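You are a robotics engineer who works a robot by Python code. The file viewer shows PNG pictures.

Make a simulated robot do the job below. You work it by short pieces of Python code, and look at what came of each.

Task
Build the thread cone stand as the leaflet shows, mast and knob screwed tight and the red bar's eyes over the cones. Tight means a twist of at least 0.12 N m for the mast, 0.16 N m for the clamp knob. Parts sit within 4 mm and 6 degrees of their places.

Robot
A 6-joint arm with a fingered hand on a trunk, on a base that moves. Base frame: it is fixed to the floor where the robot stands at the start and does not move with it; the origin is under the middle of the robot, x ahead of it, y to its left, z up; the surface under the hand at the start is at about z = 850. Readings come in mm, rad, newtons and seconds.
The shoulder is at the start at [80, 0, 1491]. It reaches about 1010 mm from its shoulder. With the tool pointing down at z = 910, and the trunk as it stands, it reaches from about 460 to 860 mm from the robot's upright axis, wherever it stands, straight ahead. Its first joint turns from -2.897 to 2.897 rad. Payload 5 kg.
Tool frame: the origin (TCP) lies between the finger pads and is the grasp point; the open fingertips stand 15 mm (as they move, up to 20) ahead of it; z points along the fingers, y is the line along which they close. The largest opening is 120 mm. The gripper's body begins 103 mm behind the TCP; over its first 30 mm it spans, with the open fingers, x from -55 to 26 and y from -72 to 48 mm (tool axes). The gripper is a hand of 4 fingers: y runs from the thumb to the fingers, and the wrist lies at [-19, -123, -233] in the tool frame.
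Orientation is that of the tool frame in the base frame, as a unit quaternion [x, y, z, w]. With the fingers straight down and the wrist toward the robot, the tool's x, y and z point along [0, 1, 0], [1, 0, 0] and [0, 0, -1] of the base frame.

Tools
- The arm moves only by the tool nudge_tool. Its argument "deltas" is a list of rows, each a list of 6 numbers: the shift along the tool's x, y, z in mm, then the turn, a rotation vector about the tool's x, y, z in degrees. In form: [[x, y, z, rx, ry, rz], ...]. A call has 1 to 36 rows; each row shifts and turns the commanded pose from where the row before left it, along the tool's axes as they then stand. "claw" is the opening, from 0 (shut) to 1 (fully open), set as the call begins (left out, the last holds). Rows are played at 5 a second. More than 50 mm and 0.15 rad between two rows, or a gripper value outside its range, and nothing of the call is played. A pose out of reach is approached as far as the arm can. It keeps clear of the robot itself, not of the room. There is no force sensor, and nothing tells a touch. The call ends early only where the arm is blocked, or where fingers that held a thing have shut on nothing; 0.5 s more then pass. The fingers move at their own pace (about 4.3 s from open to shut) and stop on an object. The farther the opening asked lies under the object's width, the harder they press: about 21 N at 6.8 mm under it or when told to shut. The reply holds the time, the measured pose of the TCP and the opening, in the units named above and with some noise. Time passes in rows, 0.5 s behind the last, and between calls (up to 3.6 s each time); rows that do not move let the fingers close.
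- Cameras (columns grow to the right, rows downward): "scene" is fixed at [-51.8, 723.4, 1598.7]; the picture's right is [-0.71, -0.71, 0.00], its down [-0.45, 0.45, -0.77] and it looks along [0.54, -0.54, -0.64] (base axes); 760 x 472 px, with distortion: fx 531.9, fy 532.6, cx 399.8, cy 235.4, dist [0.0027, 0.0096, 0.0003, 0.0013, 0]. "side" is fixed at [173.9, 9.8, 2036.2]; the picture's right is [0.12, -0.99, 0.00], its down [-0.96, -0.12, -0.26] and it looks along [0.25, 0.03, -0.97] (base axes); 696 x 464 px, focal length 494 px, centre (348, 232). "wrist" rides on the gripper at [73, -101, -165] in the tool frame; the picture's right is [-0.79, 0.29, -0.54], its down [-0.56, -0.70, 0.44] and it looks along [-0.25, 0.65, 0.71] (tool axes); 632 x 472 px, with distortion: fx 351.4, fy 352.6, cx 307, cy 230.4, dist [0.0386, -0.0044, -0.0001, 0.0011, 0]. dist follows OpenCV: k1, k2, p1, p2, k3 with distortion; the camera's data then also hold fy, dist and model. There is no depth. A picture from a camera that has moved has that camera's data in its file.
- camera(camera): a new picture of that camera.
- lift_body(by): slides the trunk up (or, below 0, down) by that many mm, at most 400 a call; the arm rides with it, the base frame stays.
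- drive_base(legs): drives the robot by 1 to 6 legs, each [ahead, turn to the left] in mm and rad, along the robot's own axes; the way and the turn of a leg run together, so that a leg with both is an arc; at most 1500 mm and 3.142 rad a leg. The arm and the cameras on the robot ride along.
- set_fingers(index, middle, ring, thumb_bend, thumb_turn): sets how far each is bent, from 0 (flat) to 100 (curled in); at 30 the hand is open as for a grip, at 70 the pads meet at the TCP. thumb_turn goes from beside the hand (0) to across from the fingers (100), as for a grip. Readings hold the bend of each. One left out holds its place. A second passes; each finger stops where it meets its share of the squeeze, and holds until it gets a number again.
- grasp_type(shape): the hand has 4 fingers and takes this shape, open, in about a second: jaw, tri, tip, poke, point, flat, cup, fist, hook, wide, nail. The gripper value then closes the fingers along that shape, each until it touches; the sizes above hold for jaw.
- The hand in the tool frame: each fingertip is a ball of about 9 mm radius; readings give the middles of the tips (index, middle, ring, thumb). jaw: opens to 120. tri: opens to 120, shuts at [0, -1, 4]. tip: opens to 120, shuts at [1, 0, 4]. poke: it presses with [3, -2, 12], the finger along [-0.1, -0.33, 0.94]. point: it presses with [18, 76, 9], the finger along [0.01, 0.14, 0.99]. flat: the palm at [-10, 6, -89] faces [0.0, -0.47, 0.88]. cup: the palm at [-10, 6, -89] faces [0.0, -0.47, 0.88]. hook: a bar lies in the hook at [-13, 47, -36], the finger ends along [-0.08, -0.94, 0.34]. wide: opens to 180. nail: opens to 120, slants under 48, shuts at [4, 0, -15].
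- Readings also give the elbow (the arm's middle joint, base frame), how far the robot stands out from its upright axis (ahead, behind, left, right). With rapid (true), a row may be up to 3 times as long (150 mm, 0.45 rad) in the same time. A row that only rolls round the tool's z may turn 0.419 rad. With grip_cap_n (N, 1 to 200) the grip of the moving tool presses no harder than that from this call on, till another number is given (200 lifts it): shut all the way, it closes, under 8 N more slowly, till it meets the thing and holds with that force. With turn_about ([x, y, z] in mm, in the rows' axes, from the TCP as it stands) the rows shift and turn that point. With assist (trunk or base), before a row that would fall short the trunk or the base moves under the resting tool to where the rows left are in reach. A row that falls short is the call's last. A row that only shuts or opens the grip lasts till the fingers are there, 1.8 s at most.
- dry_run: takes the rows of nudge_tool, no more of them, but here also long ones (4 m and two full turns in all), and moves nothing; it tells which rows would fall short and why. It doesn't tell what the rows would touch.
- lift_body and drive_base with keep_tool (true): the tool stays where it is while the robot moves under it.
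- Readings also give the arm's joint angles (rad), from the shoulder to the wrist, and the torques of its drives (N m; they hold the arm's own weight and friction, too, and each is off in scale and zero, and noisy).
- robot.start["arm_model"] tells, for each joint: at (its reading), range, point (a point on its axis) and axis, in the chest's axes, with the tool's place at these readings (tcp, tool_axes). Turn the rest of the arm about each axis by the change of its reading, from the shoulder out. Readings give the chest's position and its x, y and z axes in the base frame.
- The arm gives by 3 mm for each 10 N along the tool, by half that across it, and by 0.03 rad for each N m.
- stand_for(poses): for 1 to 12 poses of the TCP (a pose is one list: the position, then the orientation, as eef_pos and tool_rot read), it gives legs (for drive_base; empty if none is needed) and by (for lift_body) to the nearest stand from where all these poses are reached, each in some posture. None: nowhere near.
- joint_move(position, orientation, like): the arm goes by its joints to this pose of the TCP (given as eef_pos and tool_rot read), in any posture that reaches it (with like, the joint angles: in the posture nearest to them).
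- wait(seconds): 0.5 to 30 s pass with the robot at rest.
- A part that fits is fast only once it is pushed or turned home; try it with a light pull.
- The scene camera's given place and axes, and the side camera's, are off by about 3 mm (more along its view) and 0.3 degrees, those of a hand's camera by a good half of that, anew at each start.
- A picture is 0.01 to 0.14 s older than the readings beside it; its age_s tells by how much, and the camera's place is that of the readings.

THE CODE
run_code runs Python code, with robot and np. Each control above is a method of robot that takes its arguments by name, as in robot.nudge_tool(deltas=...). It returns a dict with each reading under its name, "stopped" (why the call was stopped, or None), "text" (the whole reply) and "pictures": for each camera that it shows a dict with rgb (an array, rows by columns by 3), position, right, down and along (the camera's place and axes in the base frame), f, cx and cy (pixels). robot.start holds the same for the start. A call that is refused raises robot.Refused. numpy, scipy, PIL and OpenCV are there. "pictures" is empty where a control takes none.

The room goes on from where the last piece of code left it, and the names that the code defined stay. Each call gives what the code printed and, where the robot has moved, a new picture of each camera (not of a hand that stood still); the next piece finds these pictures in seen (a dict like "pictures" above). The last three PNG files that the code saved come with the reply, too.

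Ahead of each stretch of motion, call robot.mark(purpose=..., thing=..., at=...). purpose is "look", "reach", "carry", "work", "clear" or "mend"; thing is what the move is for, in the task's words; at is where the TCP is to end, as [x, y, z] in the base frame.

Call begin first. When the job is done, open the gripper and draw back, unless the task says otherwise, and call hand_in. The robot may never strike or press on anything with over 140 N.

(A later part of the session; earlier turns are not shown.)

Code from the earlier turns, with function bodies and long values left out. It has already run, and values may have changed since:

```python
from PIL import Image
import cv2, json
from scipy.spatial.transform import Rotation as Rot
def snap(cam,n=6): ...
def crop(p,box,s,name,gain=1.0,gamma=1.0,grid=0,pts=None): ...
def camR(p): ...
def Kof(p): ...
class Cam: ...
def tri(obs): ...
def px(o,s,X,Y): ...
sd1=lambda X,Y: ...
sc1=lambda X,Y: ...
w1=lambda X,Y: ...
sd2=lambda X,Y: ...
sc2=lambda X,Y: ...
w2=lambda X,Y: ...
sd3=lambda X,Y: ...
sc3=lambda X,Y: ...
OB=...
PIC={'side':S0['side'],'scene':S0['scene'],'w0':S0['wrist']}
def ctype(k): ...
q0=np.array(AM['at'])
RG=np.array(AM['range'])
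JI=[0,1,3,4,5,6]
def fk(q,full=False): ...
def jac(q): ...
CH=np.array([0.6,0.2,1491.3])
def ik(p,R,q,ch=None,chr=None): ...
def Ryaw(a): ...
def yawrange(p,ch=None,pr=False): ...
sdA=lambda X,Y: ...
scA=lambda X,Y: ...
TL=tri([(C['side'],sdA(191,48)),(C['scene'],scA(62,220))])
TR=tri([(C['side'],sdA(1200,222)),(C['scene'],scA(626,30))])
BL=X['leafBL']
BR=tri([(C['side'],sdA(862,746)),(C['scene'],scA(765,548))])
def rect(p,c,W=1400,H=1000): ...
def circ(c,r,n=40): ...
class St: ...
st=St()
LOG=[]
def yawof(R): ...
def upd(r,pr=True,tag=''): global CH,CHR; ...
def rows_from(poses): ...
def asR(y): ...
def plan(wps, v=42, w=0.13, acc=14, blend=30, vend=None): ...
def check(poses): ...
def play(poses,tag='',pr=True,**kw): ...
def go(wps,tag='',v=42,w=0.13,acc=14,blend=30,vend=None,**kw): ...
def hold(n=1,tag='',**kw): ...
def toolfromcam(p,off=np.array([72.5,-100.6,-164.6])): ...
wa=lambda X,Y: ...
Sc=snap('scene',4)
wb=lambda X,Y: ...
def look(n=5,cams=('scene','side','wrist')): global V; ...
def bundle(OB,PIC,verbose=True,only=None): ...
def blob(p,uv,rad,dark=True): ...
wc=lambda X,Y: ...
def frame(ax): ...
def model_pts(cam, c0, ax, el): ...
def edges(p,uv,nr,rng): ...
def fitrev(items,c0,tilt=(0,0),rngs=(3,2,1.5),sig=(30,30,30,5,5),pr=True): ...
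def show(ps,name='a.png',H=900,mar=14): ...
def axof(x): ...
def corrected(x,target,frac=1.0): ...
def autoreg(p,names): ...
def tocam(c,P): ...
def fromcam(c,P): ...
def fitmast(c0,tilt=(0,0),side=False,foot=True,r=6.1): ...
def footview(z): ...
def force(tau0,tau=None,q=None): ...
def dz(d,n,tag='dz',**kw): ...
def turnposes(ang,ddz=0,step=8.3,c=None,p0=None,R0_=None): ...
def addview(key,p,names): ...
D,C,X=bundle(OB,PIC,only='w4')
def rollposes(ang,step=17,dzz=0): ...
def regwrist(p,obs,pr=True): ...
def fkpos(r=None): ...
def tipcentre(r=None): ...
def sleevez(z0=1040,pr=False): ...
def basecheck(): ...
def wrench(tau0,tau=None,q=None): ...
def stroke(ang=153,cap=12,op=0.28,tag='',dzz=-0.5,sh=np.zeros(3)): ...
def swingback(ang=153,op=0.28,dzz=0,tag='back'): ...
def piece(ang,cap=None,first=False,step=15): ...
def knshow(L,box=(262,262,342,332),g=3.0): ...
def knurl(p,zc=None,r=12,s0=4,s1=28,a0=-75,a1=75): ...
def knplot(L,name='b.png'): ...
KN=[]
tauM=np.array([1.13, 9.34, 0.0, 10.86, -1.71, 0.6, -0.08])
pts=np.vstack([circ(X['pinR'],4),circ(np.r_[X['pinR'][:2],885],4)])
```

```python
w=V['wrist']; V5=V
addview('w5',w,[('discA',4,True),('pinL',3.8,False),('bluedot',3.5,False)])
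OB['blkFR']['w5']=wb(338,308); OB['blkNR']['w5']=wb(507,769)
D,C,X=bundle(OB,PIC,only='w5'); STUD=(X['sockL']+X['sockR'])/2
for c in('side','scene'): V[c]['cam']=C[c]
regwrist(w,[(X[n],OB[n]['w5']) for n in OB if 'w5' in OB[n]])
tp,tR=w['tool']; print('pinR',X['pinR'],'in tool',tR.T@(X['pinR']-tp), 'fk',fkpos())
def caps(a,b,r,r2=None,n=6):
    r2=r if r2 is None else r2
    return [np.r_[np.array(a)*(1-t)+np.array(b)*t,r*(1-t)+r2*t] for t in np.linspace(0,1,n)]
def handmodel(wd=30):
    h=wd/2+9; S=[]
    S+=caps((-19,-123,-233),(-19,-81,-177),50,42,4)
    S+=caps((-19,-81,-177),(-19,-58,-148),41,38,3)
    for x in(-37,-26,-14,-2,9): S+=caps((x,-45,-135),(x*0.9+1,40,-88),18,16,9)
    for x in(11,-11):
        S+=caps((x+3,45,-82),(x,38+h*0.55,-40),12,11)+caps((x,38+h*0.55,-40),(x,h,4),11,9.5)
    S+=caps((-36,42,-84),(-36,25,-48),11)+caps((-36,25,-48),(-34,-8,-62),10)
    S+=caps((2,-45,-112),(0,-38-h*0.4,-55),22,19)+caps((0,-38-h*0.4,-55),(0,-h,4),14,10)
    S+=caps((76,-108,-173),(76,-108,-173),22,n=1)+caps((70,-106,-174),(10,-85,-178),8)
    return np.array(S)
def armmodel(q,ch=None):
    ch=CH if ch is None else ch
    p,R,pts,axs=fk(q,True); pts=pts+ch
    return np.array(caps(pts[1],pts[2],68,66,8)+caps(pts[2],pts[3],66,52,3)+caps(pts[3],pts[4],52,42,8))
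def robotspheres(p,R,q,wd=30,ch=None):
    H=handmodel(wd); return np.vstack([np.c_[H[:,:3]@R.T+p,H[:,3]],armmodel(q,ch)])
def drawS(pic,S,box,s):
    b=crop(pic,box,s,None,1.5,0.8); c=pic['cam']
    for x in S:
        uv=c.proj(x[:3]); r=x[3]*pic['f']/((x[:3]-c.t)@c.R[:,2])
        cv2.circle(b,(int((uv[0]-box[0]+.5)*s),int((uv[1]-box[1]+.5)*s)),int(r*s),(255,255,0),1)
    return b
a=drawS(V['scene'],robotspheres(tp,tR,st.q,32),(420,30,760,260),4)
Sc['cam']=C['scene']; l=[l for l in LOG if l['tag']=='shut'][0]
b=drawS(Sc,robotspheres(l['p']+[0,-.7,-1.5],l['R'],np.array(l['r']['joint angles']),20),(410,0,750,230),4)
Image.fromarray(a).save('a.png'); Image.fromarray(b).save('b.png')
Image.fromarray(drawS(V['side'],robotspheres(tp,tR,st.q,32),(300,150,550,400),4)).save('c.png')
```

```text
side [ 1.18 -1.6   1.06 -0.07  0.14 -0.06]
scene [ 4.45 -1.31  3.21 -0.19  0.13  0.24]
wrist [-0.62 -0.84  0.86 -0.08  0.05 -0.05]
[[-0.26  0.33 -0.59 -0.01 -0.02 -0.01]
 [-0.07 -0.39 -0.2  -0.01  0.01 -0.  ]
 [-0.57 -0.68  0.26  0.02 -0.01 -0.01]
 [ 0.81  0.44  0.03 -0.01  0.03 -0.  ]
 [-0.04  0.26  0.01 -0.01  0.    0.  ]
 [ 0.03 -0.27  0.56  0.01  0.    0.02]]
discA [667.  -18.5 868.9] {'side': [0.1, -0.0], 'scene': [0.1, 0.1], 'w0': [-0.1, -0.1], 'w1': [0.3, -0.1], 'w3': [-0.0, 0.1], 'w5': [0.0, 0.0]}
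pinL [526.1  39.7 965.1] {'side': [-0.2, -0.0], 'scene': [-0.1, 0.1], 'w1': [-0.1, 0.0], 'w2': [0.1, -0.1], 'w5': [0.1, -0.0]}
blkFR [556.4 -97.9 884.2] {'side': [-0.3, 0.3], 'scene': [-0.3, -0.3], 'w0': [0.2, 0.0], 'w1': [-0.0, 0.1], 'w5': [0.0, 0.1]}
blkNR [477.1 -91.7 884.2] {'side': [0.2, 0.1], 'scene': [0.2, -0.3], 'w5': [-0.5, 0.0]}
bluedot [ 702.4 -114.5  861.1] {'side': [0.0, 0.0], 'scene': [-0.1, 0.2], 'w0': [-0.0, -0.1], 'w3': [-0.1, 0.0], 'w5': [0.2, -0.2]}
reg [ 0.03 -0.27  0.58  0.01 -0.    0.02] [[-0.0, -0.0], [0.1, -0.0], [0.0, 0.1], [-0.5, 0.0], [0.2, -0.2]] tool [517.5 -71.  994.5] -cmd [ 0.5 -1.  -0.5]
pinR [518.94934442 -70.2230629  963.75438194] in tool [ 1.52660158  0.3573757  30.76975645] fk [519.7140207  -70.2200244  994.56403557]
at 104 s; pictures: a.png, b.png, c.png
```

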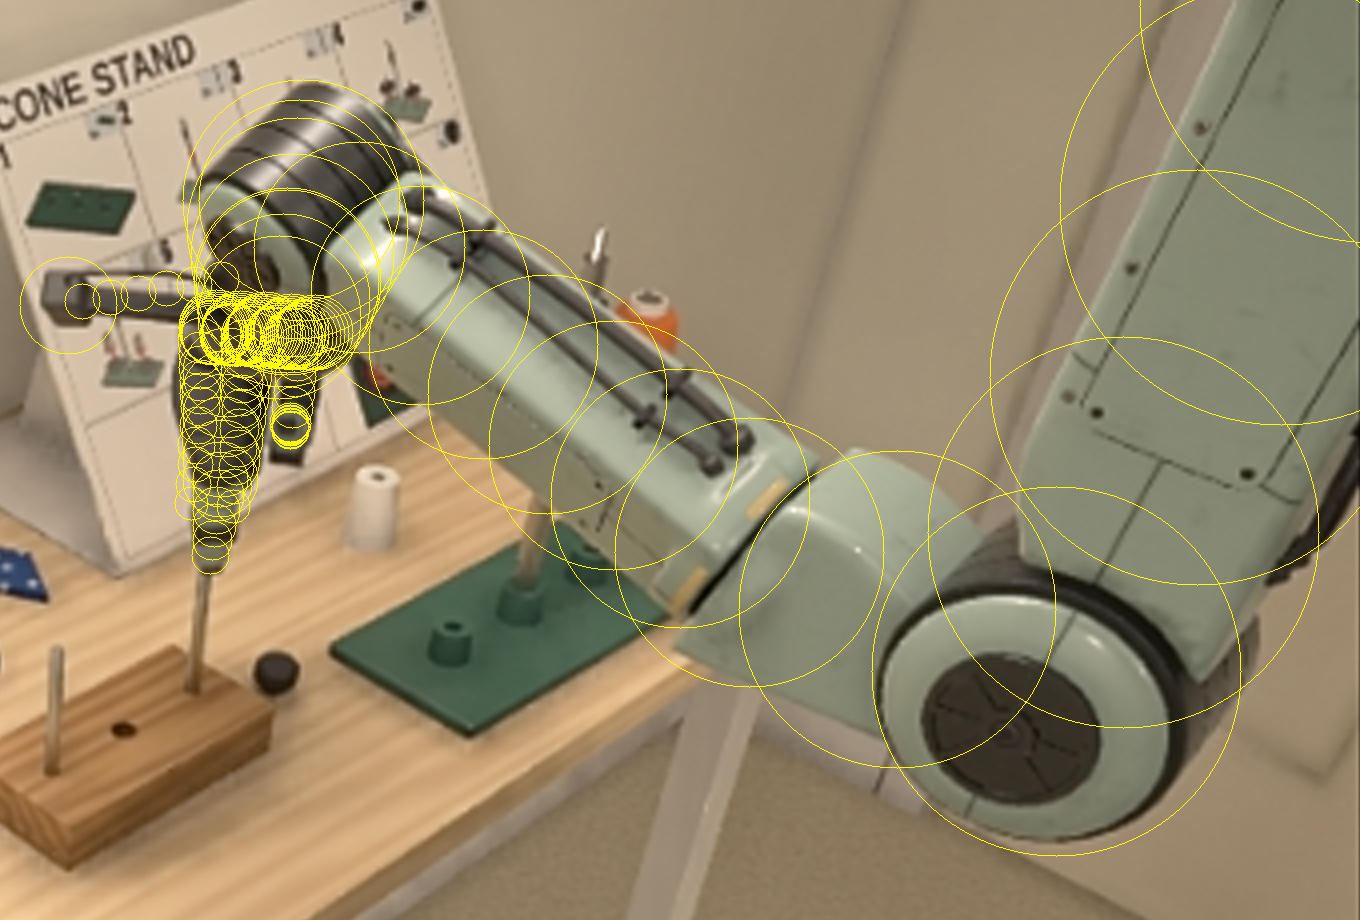

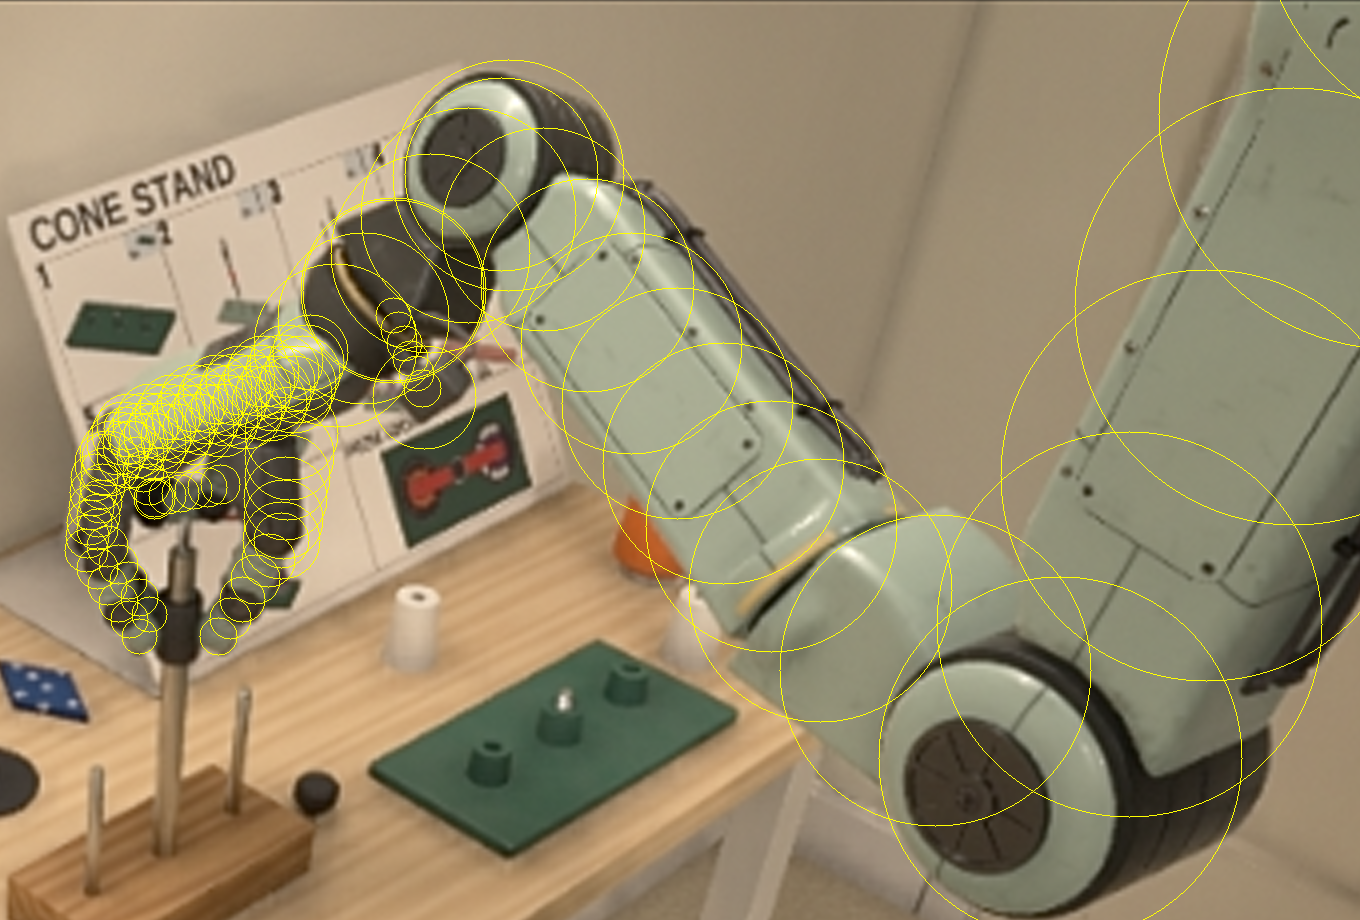

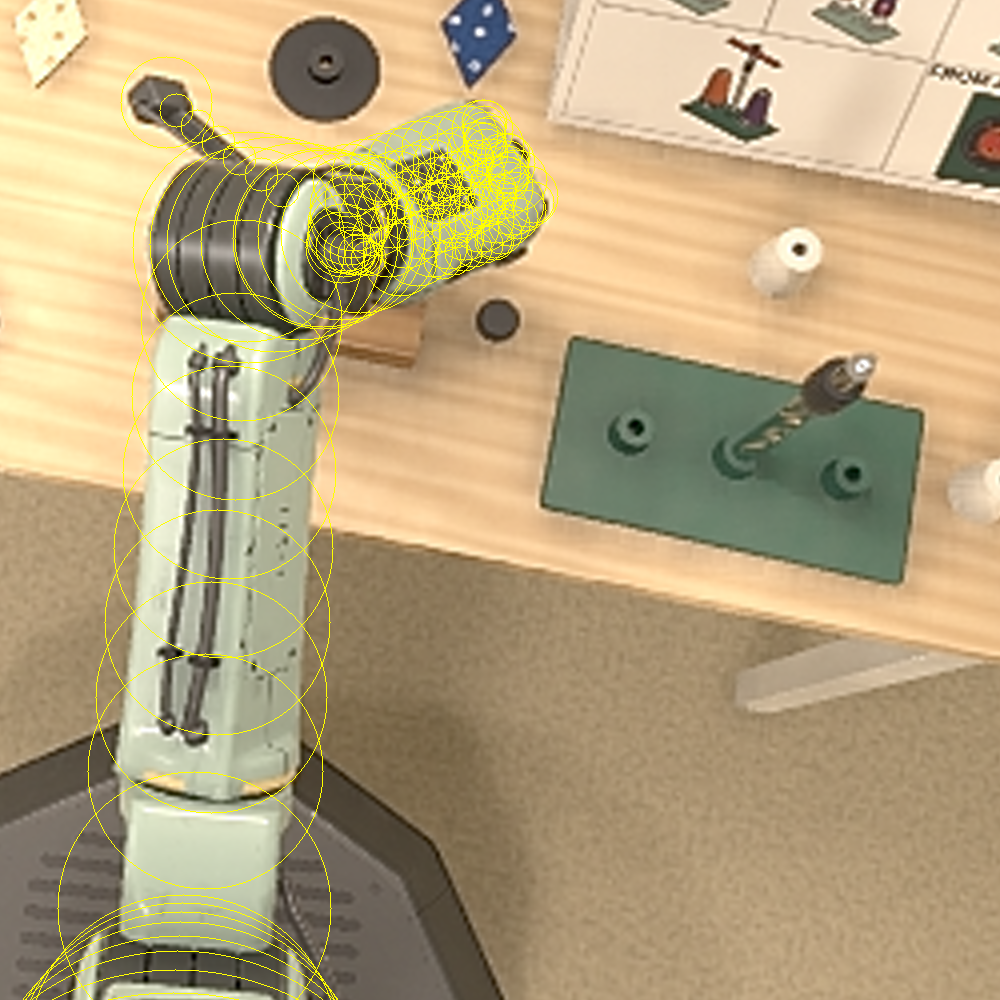

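```python
OBS={}
def setobs():
    s=STUD
    OBS['mast']=[(s[0],s[1],885,1096,7),(s[0],s[1],1035,1070,12),(s[0],s[1],1096,1113,4)]
setobs()
OBS['orange']=[(X['orange'][0],X['orange'][1],855,910,29),(X['orange'][0],X['orange'][1],910,966,24)]
OBS['purple']=[(X['purple'][0],X['purple'][1],855,910,29),(X['purple'][0],X['purple'][1],910,966,24)]
OBS['holdA']=[(X['holdA'][0],X['holdA'][1],855,899,18)]; OBS['holdB']=[(X['holdB'][0],X['holdB'][1],855,899,18)]
OBS['pinL']=[(X['pinL'][0],X['pinL'][1],855,966,4)]
LP=np.array([(TL*(1-u)+TR*u)*(1-v)+(BL*(1-u)+BR*u)*v for u in np.linspace(0,1,40) for v in np.linspace(0,1,30)])+[-3,1,1]
e1=C['side'].atz((102,49),854); e2=C['side'].atz((440,107.5),854); print('table back edge',e1,e2)
wn=np.cross(e2-e1,[0,0,1]); wn/=np.linalg.norm(wn); wn*=-np.sign(wn[0])
from scipy.spatial import cKDTree
LT=cKDTree(LP)
def clear(p,R,q,wd=30,skip=(),ch=None,extra=None):
    S=robotspheres(p,R,q,wd,ch)
    if extra is not None: S=np.vstack([S,np.c_[extra[:,:3]@R.T+p,extra[:,3]]])
    out={}
    for n,L in OBS.items():
        if n in skip: continue
        dm=1e9
        for x,y,z0,z1,r in L:
            dr=np.maximum(np.hypot(S[:,0]-x,S[:,1]-y)-r,0); dzz=np.maximum(np.maximum(z0-S[:,2],S[:,2]-z1),0); dm=min(dm,(np.hypot(dr,dzz)-S[:,3]).min())
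        out[n]=dm
    out['leaflet']=(LT.query(S[:,:3])[0]-S[:,3]).min(); out['wall']=((S[:,:3]-e1)@wn-S[:,3]).min()
    return out
def pathclear(poses,wd=30,skip=(),extra=None,q=None,ch=None,start=None):
    q=st.q if q is None else q; res={}; pp,RR=start or (st.p,st.R); mm=9
    for p,R in poses:
        for t in(0.34,0.67,1):
            pi=pp+(p-pp)*t; Ri=Rot.from_rotvec(Rot.from_matrix(R@RR.T).as_rotvec()*t).as_matrix()@RR
            q,e=ik(pi,Ri,q,ch); mm=min(mm,np.minimum(q-RG[:,0],RG[:,1]-q)[JI].min()); res['ikerr']=max(res.get('ikerr',0),e)
            for n,d in clear(pi,Ri,q,wd,skip,ch,extra).items(): res[n]=min(res.get(n,1e9),d)
        pp,RR=p,R
    o={k:round(float(v),1) for k,v in res.items() if v<70}; o['jm']=round(float(mm),2); return o
def planfrom(start,wps,**kw):
    sv=(st.p,st.R); st.p,st.R=np.array(start[0],float),asR(start[1])
    try: return plan(wps,**kw)
    finally: st.p,st.R=sv
def test(start,wps,wd=30,skip=(),extra=None,ch=None,**kw):
    s=(np.array(start[0],float),asR(start[1])); q,e=ik(s[0],s[1],q0,ch)
    return pathclear(planfrom(s,wps,**kw),wd,skip,extra,q,ch,s)
def Rt(yaw,ty=0,tx=0): return Ryaw(yaw)@Rot.from_euler('y',-ty,degrees=True).as_matrix()@Rot.from_euler('x',tx,degrees=True).as_matrix()  # ty>0: hand leans toward tool +x
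print(Rt(0,10)@[0,0,-100])
def at(p,R,wd=30,skip=(),ch=None):
    q,e=ik(p,R,q0,ch); c=clear(np.array(p,float),R,q,wd,skip,ch); n=min(c,key=c.get); return '%s %.0f%s'%(n[:4],c[n],' X' if e>.5 else '')
for nm in('sockL','sockR'):
  for z in(902,940,985,1070):
    for ty in((0,5,12) if nm=='sockL' else (0,)):
        print(nm,z,ty,{y:at(np.r_[X[nm][:2],z],Rt(y,ty),40) for y in(-150,-135,-40,-25,-15,-6,5,15,25,40)})
pinS=np.array(caps((0,0,-20),(0,0,85),4,n=12))
print(test(([519,-70,943],-52),[([519,-70,992],-52,10),([352,-215,992],-15,70),([345,-345,988],-6,40),([438,-355,982],-6)],15,extra=pinS))
```

```text
table back edge [918.63380219 774.94179183 854.        ] [ 854.68278423 -157.22588481  854.        ]
[ 0.         17.36481777 98.4807753 ]
sockL 902 0 {-150: 'mast 20', -135: 'mast 9', -40: 'mast -1', -25: 'mast 4', -15: 'mast 6', -6: 'mast 6', 5: 'mast 3', 15: 'mast -2', 25: 'mast -9', 40: 'mast -21'}
sockL 902 5 {-150: 'mast 13', -135: 'mast 2', -40: 'mast 6', -25: 'mast 12', -15: 'mast 16', -6: 'mast 16', 5: 'mast 12', 15: 'mast 7', 25: 'mast 1', 40: 'mast -10'}
sockL 902 12 {-150: 'mast 3 X', -135: 'mast -7', -40: 'mast 13', -25: 'mast 18', -15: 'mast 23', -6: 'mast 26', 5: 'mast 26', 15: 'mast 22', 25: 'mast 17', 40: 'mast 7'}
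sockL 940 0 {-150: 'mast 16 X', -135: 'mast 7', -40: 'mast -6', -25: 'mast -1', -15: 'mast 1', -6: 'mast 1', 5: 'mast -1', 15: 'mast -4', 25: 'mast -10', 40: 'mast -16'}
sockL 940 5 {-150: 'mast 8 X', -135: 'mast 1 X', -40: 'mast 2', -25: 'mast 8', -15: 'mast 11', -6: 'mast 11', 5: 'mast 10', 15: 'mast 6', 25: 'mast 1', 40: 'mast -7'}
sockL 940 12 {-150: 'mast -2 X', -135: 'mast -7 X', -40: 'mast 13', -25: 'mast 18', -15: 'mast 23', -6: 'mast 25', 5: 'mast 25', 15: 'mast 22', 25: 'mast 18', 40: 'mast 9'}
sockL 985 0 {-150: 'mast 15 X', -135: 'mast 4 X', -40: 'mast -6', -25: 'mast 3', -15: 'mast 6', -6: 'mast 6', 5: 'mast 5', 15: 'mast 4', 25: 'mast -2', 40: 'mast -10'}
sockL 985 5 {-150: 'mast 8 X', -135: 'mast -3 X', -40: 'mast 1', -25: 'mast 7', -15: 'mast 12', -6: 'mast 14', 5: 'mast 14', 15: 'mast 14', 25: 'mast 9', 40: 'mast 1'}
sockL 985 12 {-150: 'mast -2 X', -135: 'mast -12 X', -40: 'mast 8', -25: 'mast 13', -15: 'mast 18', -6: 'mast 21', 5: 'mast 22', 15: 'mast 21', 25: 'mast 22', 40: 'mast 17'}
sockL 1070 0 {-150: 'mast 21 X', -135: 'mast 13 X', -40: 'mast 7', -25: 'mast 11', -15: 'mast 17', -6: 'mast 20', 5: 'mast 22', 15: 'mast 23', 25: 'mast 25', 40: 'mast 24'}
sockL 1070 5 {-150: 'mast 20 X', -135: 'mast 10 X', -40: 'mast 11', -25: 'mast 16', -15: 'mast 22', -6: 'mast 25', 5: 'mast 28', 15: 'mast 28', 25: 'mast 30', 40: 'mast 26'}
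sockL 1070 12 {-150: 'mast 18 X', -135: 'mast 5 X', -40: 'mast 18', -25: 'mast 23', -15: 'mast 28', -6: 'mast 33', 5: 'mast 35', 15: 'mast 36', 25: 'mast 33', 40: 'mast 26'}
sockR 902 0 {-150: 'mast -13', -135: 'mast -26', -40: 'mast 15', -25: 'mast 24', -15: 'mast 28', -6: 'mast 31', 5: 'mast 31', 15: 'mast 28', 25: 'mast 24', 40: 'mast 12'}
sockR 940 0 {-150: 'mast -13', -135: 'mast -21', -40: 'mast 15', -25: 'mast 23', -15: 'mast 26', -6: 'mast 27', 5: 'mast 26', 15: 'mast 23', 25: 'mast 19', 40: 'mast 10'}
sockR 985 0 {-150: 'mast -5', -135: 'mast -10', -40: 'mast 21', -25: 'mast 29', -15: 'mast 31', -6: 'mast 32', 5: 'mast 29', 15: 'mast 25', 25: 'mast 19', 40: 'mast 7'}
sockR 1070 0 {-150: 'mast 27 X', -135: 'mast 20 X', -40: 'mast 32', -25: 'mast 40', -15: 'mast 45', -6: 'mast 40', 5: 'mast 34', 15: 'mast 29', 25: 'mast 23', 40: 'mast 15'}
{'ikerr': 0.0, 'mast': 25.5, 'holdB': 64.2, 'pinL': 66.8, 'jm': 0.37}
at 104 s; pictures: none, as the robot has not moved
```

```python
def go(wps,tag='',v=42,w=0.13,acc=14,blend=30,vend=None,wd=40,skip=(),extra=None,minc=8,**kw):
    ps=plan(wps,v,w,acc,blend,vend); c=pathclear(ps,wd,skip,extra); print('clearance',c,len(ps),'rows')
    assert all(d>=minc for k,d in c.items() if k not in('ikerr','jm')),'too close'
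    return play(ps,tag,**kw)
go([([517.9,-69.5,944],-52)],'down',v=20,acc=10,claw=0.2)
hold(1,'shut',claw=0,grip_cap_n=14)
look(5)
crop(V['wrist'],(200,230,380,400),6,'a.png',1.5,0.8,20)
crop(V['scene'],(440,130,510,215),10,'b.png',1.5,0.8,10);
```

```text
clearance {'ikerr': 0.0, 'pinL': 64.0, 'jm': 0.51} 5 rows
down t 105.6 stop: None | cmd [517.9 -69.5 944. ] yaw -52.0 err [ 3.6 -0.1 -0.2] rot [ 0.11  0.04 -0.19] w 24.3 ch 1560.2
    tips [[1.3, 20.4, 4.9], [-10.9, -3.7, -55.8], [-33.4, -7.8, -64.9], [-0.1, -21.4, 3.1]] bend [62.0, 93.0, 95.0, 62.0, 100.0] tau [0.56, 8.83, 0.03, 10.53, -1.27, 0.62, 0.16]
shut t 107.3 stop: None | cmd [517.9 -69.5 944. ] yaw -52.0 err [3.5 0.  0. ] rot [ 0.15 -0.07 -0.19] w 5.4 ch 1560.2
    tips [[3.1, 9.4, 3.0], [-11.5, -3.7, -62.1], [-33.1, -8.4, -71.2], [-0.6, -9.4, 2.8]] bend [70.0, 96.0, 98.0, 69.0, 100.0] tau [0.16, 8.01, -0.3, 10.8, -1.39, 0.6, 0.11]
tool by cam [517.7 -69.  942.9] err [-0.2  0.5 -1.1] [ 0.29 -0.1  -0.3 ]
at 107 s; pictures: scene, wrist, side, a.png, b.png
```

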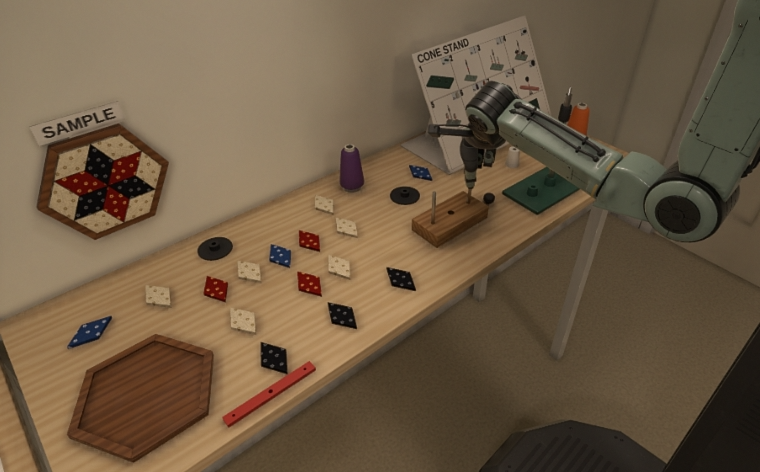

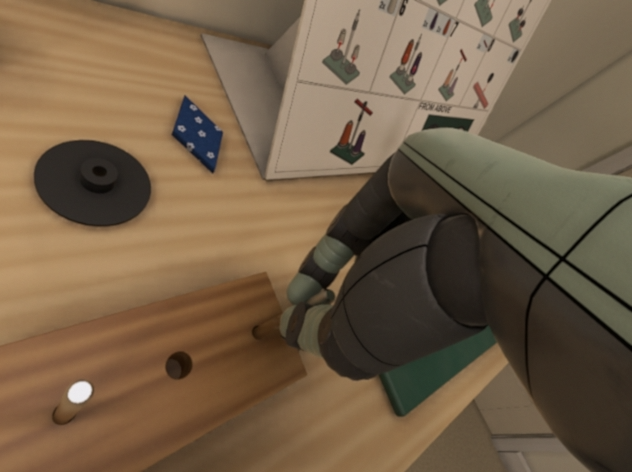

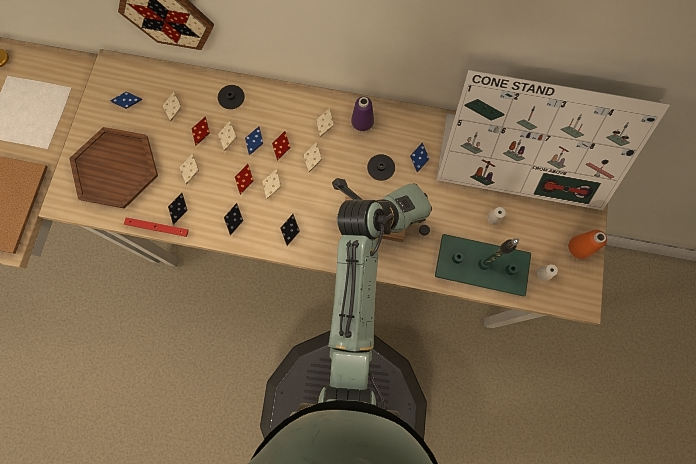

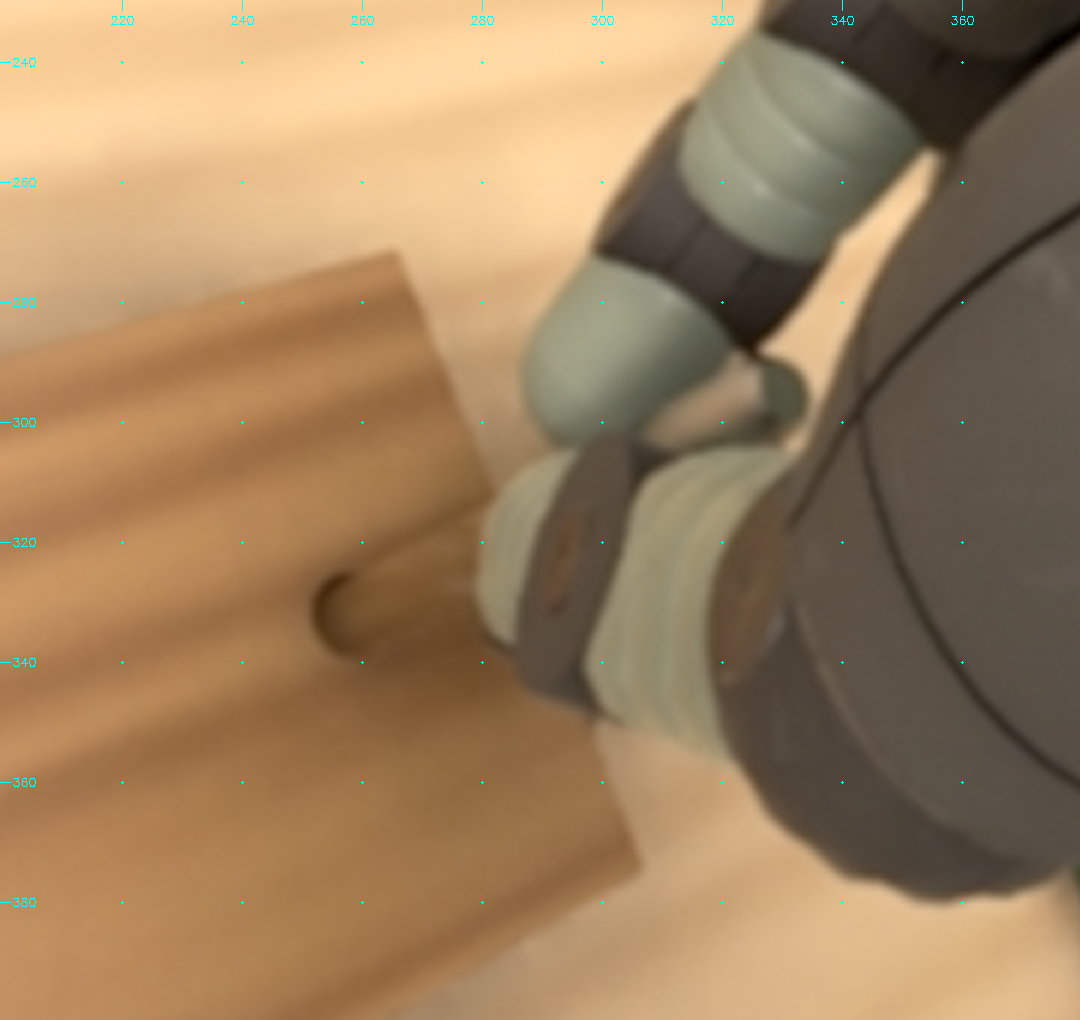

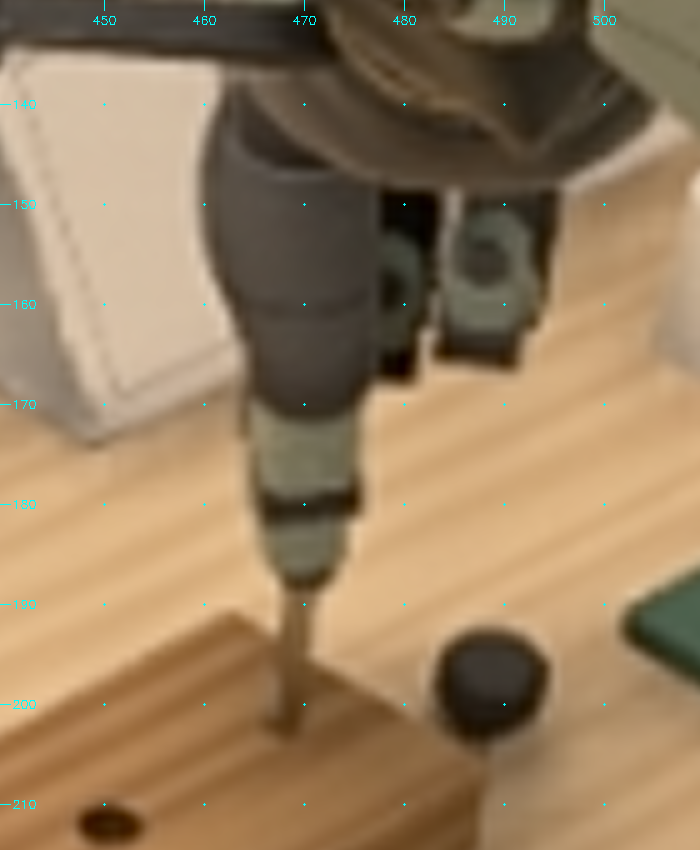

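```python
robot.mark(purpose='carry',thing='right spool pin',at=[438,-355,950])
go([([517.9,-69.5,992],-52,14),([352,-215,992],-15,70),([345,-345,990],-6,40),([437.5,-354.5,984],-6)],'carry',v=36,acc=8,wd=15,extra=pinS)
look(6)
crop(V['wrist'],(200,250,380,400),6,'a.png',1.5,0.8,20)
crop(V['scene'],(540,105,605,185),10,'b.png',1.5,0.8,10)
crop(V['side'],(490,235,570,295),10,'c.png',1.5,0.8,10);
```

```text
clearance {'ikerr': 0.0, 'mast': 25.5, 'holdB': 64.7, 'pinL': 66.6, 'jm': 0.37} 18 rows
carry t 109.4 stop: None | cmd [ 437.5 -354.5  984. ] yaw -6.0 err [ -9.6 204.6   7.2] rot [ -0.09  -0.08 -25.43] w 3.7 ch 1560.1
    tips [[2.6, 5.4, 3.7], [-11.1, -3.4, -69.3], [-32.8, -6.7, -76.8], [-0.1, -7.2, 2.5]] bend [71.0, 100.0, 100.0, 69.0, 100.0] tau [0.1, 4.84, -0.02, 10.68, -0.2, 0.91, 0.13]
tool by cam [ 426.8 -148.9  990.6] err [-10.7 205.6   6.6] [ -0.     0.02 -25.41]
at 109 s; pictures: scene, wrist, side, a.png, b.png, c.png
```

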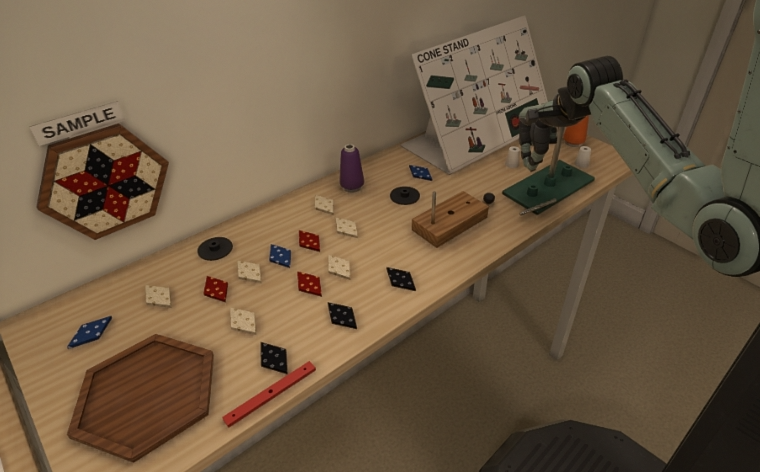

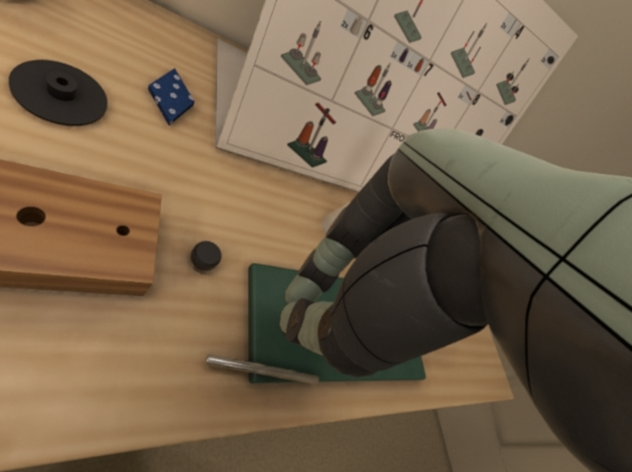

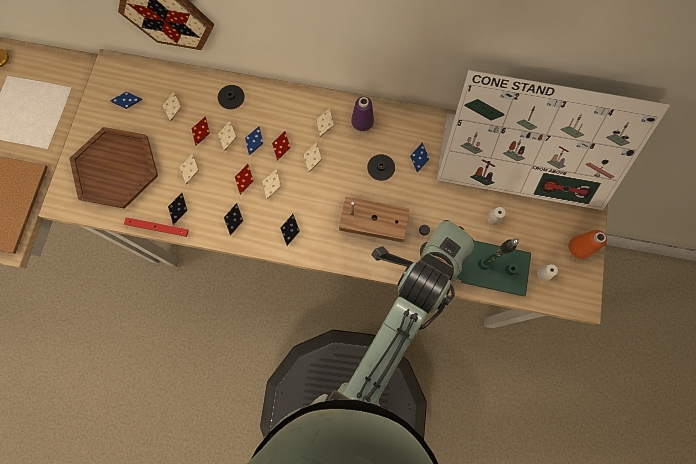

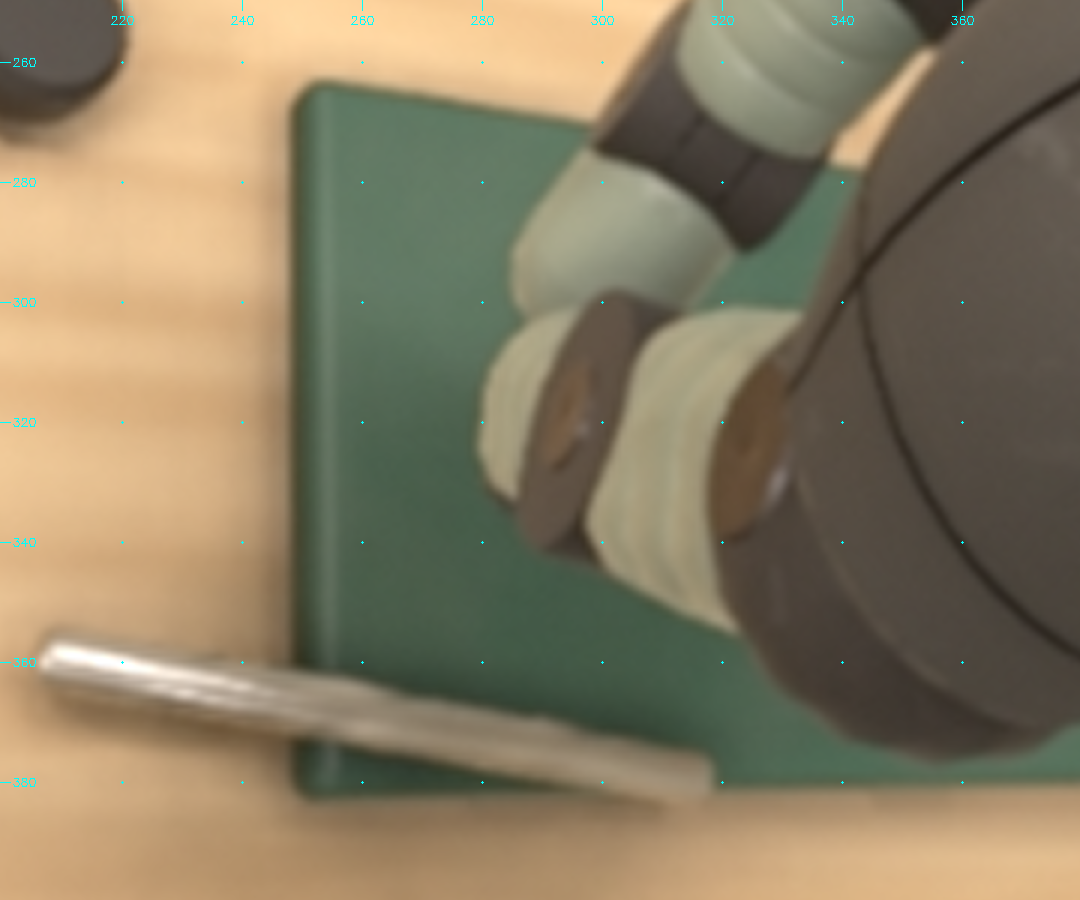

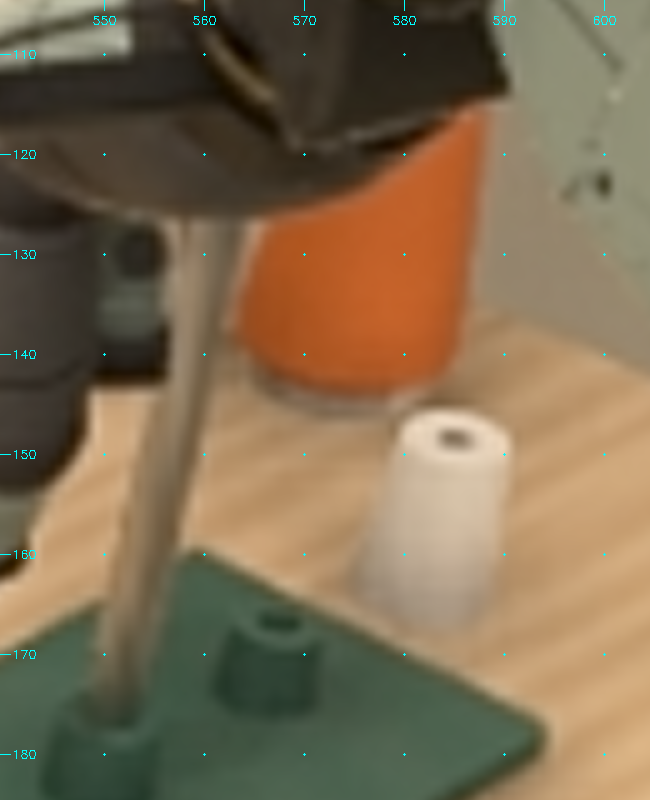

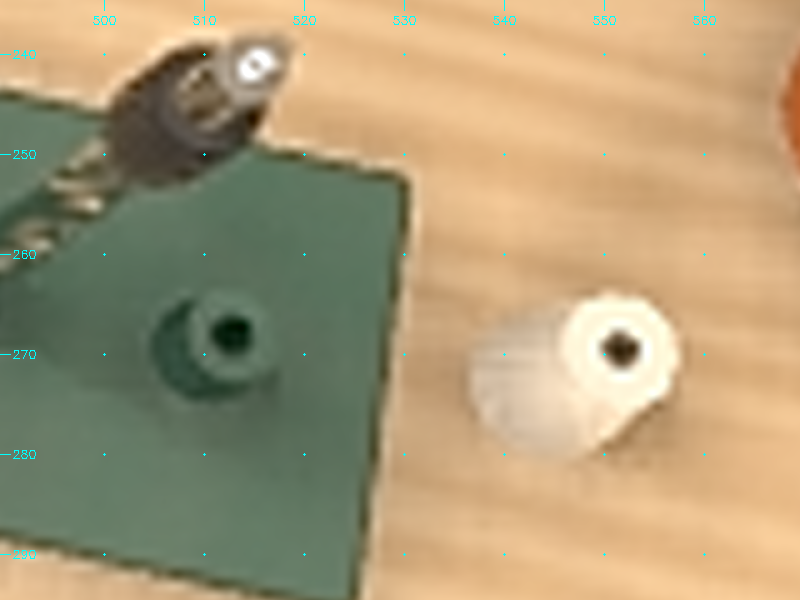

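```python
print(st.r['text'])
Vdrop=V
look(5)
Image.fromarray(V['wrist']['rgb']).save('a.png')
Image.fromarray(V['scene']['rgb']).resize((1520,944)).save('b.png')
Image.fromarray(V['side']['rgb']).resize((1392,928)).save('c.png')
```

```text
clock: 109.4
eef_pos: [427.9, -149.9, 991.2]
tool_rot: [0.872, 0.489, 0.0, 0.001]
gripper_width: 3.7
shape: tip
bend: [71.0, 100.0, 100.0, 69.0, 100.0]
fingertips: [[2.6, 5.4, 3.7], [-11.1, -3.4, -69.3], [-32.8, -6.7, -76.8], [-0.1, -7.2, 2.5]]
joint angles: [0.414, -0.297, 0.0, 2.168, -0.086, -1.23, 0.138]
joint torques: [0.1, 4.84, -0.02, 10.68, -0.2, 0.91, 0.13]
elbow: [3.9, 34.3, 1159.9]
out of reach, approached as far as the arm can: row 8 (row 8: the arm would meet the robot's body; short by 32.0 mm and 0.087 rad)
joints allow a turn about the tool's z of: [1.396, -1.745]
trunk travel left (down, up): [-840.0, 0.0]
robot x, y, heading: [0.3, -2.8, 0.004]
stands out: [482.0, 296.0, 338.0, 338.0]
chest position: [0.8, 0.7, 1560.1]
chest axes: [[1.0, 0.0001, -0.0005], [-0.0001, 1.0, 0.0], [0.0005, 0.0, 1.0]]
tool by cam [ 426.8 -148.9  990.6] err [-10.7 205.6   6.6] [ -0.     0.02 -25.41]
at 109 s; pictures: a.png, b.png, c.png
```

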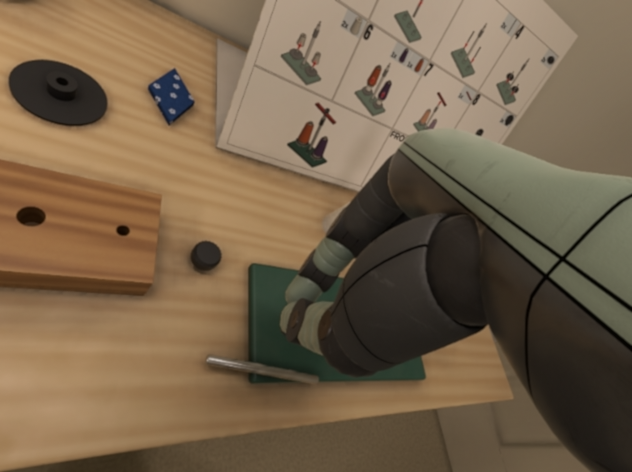

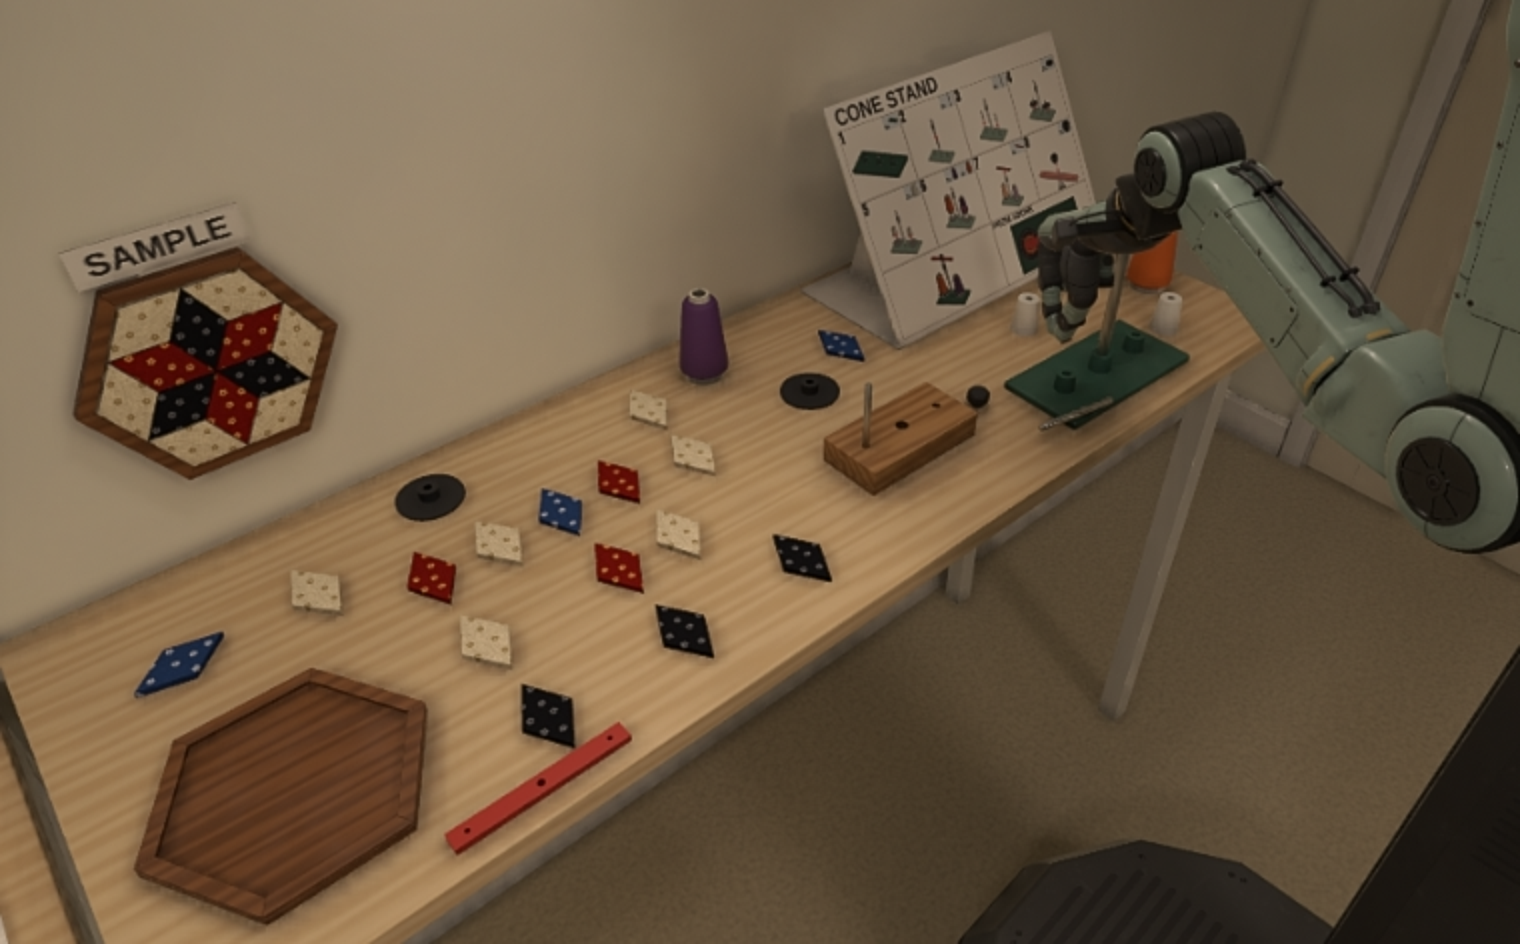

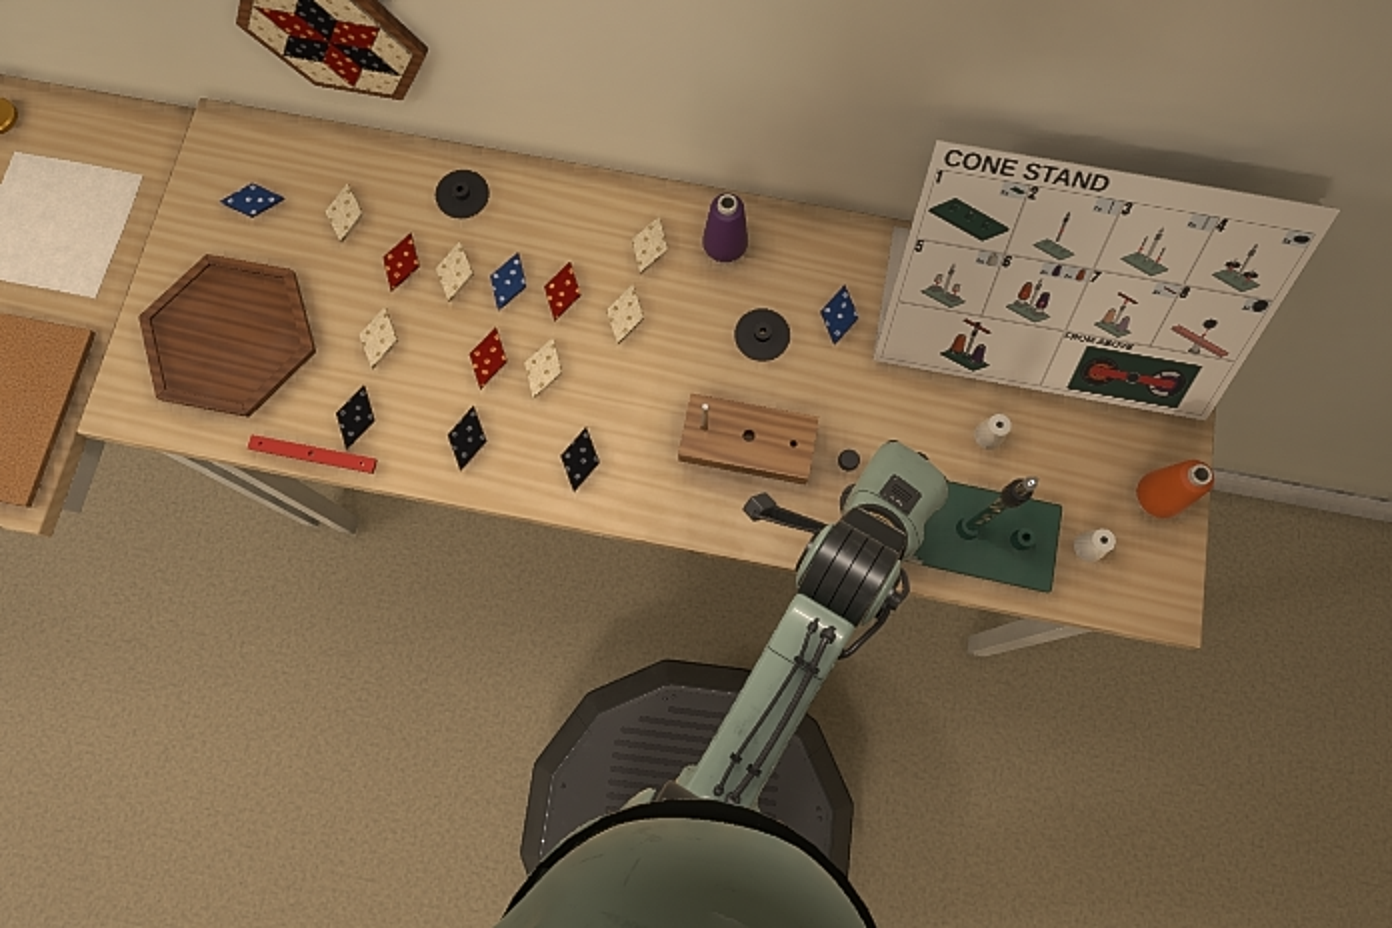

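```python
st.p=st.mp.copy(); st.R=st.mR.copy()
for c in('wrist','scene'):
    print([robot.camera(camera=c)['pictures'][c]['age_s'] for i in range(3)])
w=V['wrist']; sc=V['scene']
autoreg(w,[('discA',4,True),('bluedot',3.5,False)])
crop(w,(190,330,340,410),10,'a.png',1.3,0.8,10)
crop(sc,(505,180,575,230),16,'b.png',1.5,0.8,10)
crop(w,(0,140,280,320),5,'c.png',1.3,0.8,20,w['cam'].proj(np.array([X[k] for k in('blkFR','blkNR','plFL','plNL','knob','leafBL')])));
```

```text
[0.032, 0.032, 0.032]
[0.093, 0.093, 0.093]
reg [ 0.75 -0.02  0.32 -0.    0.01  0.  ] [[0.0, -0.0], [0.0, 0.0]] tool [ 426.9 -149.9  990.8] -cmd [-10.6 204.6   6.8]
at 109 s; pictures: a.png, b.png, c.png
```

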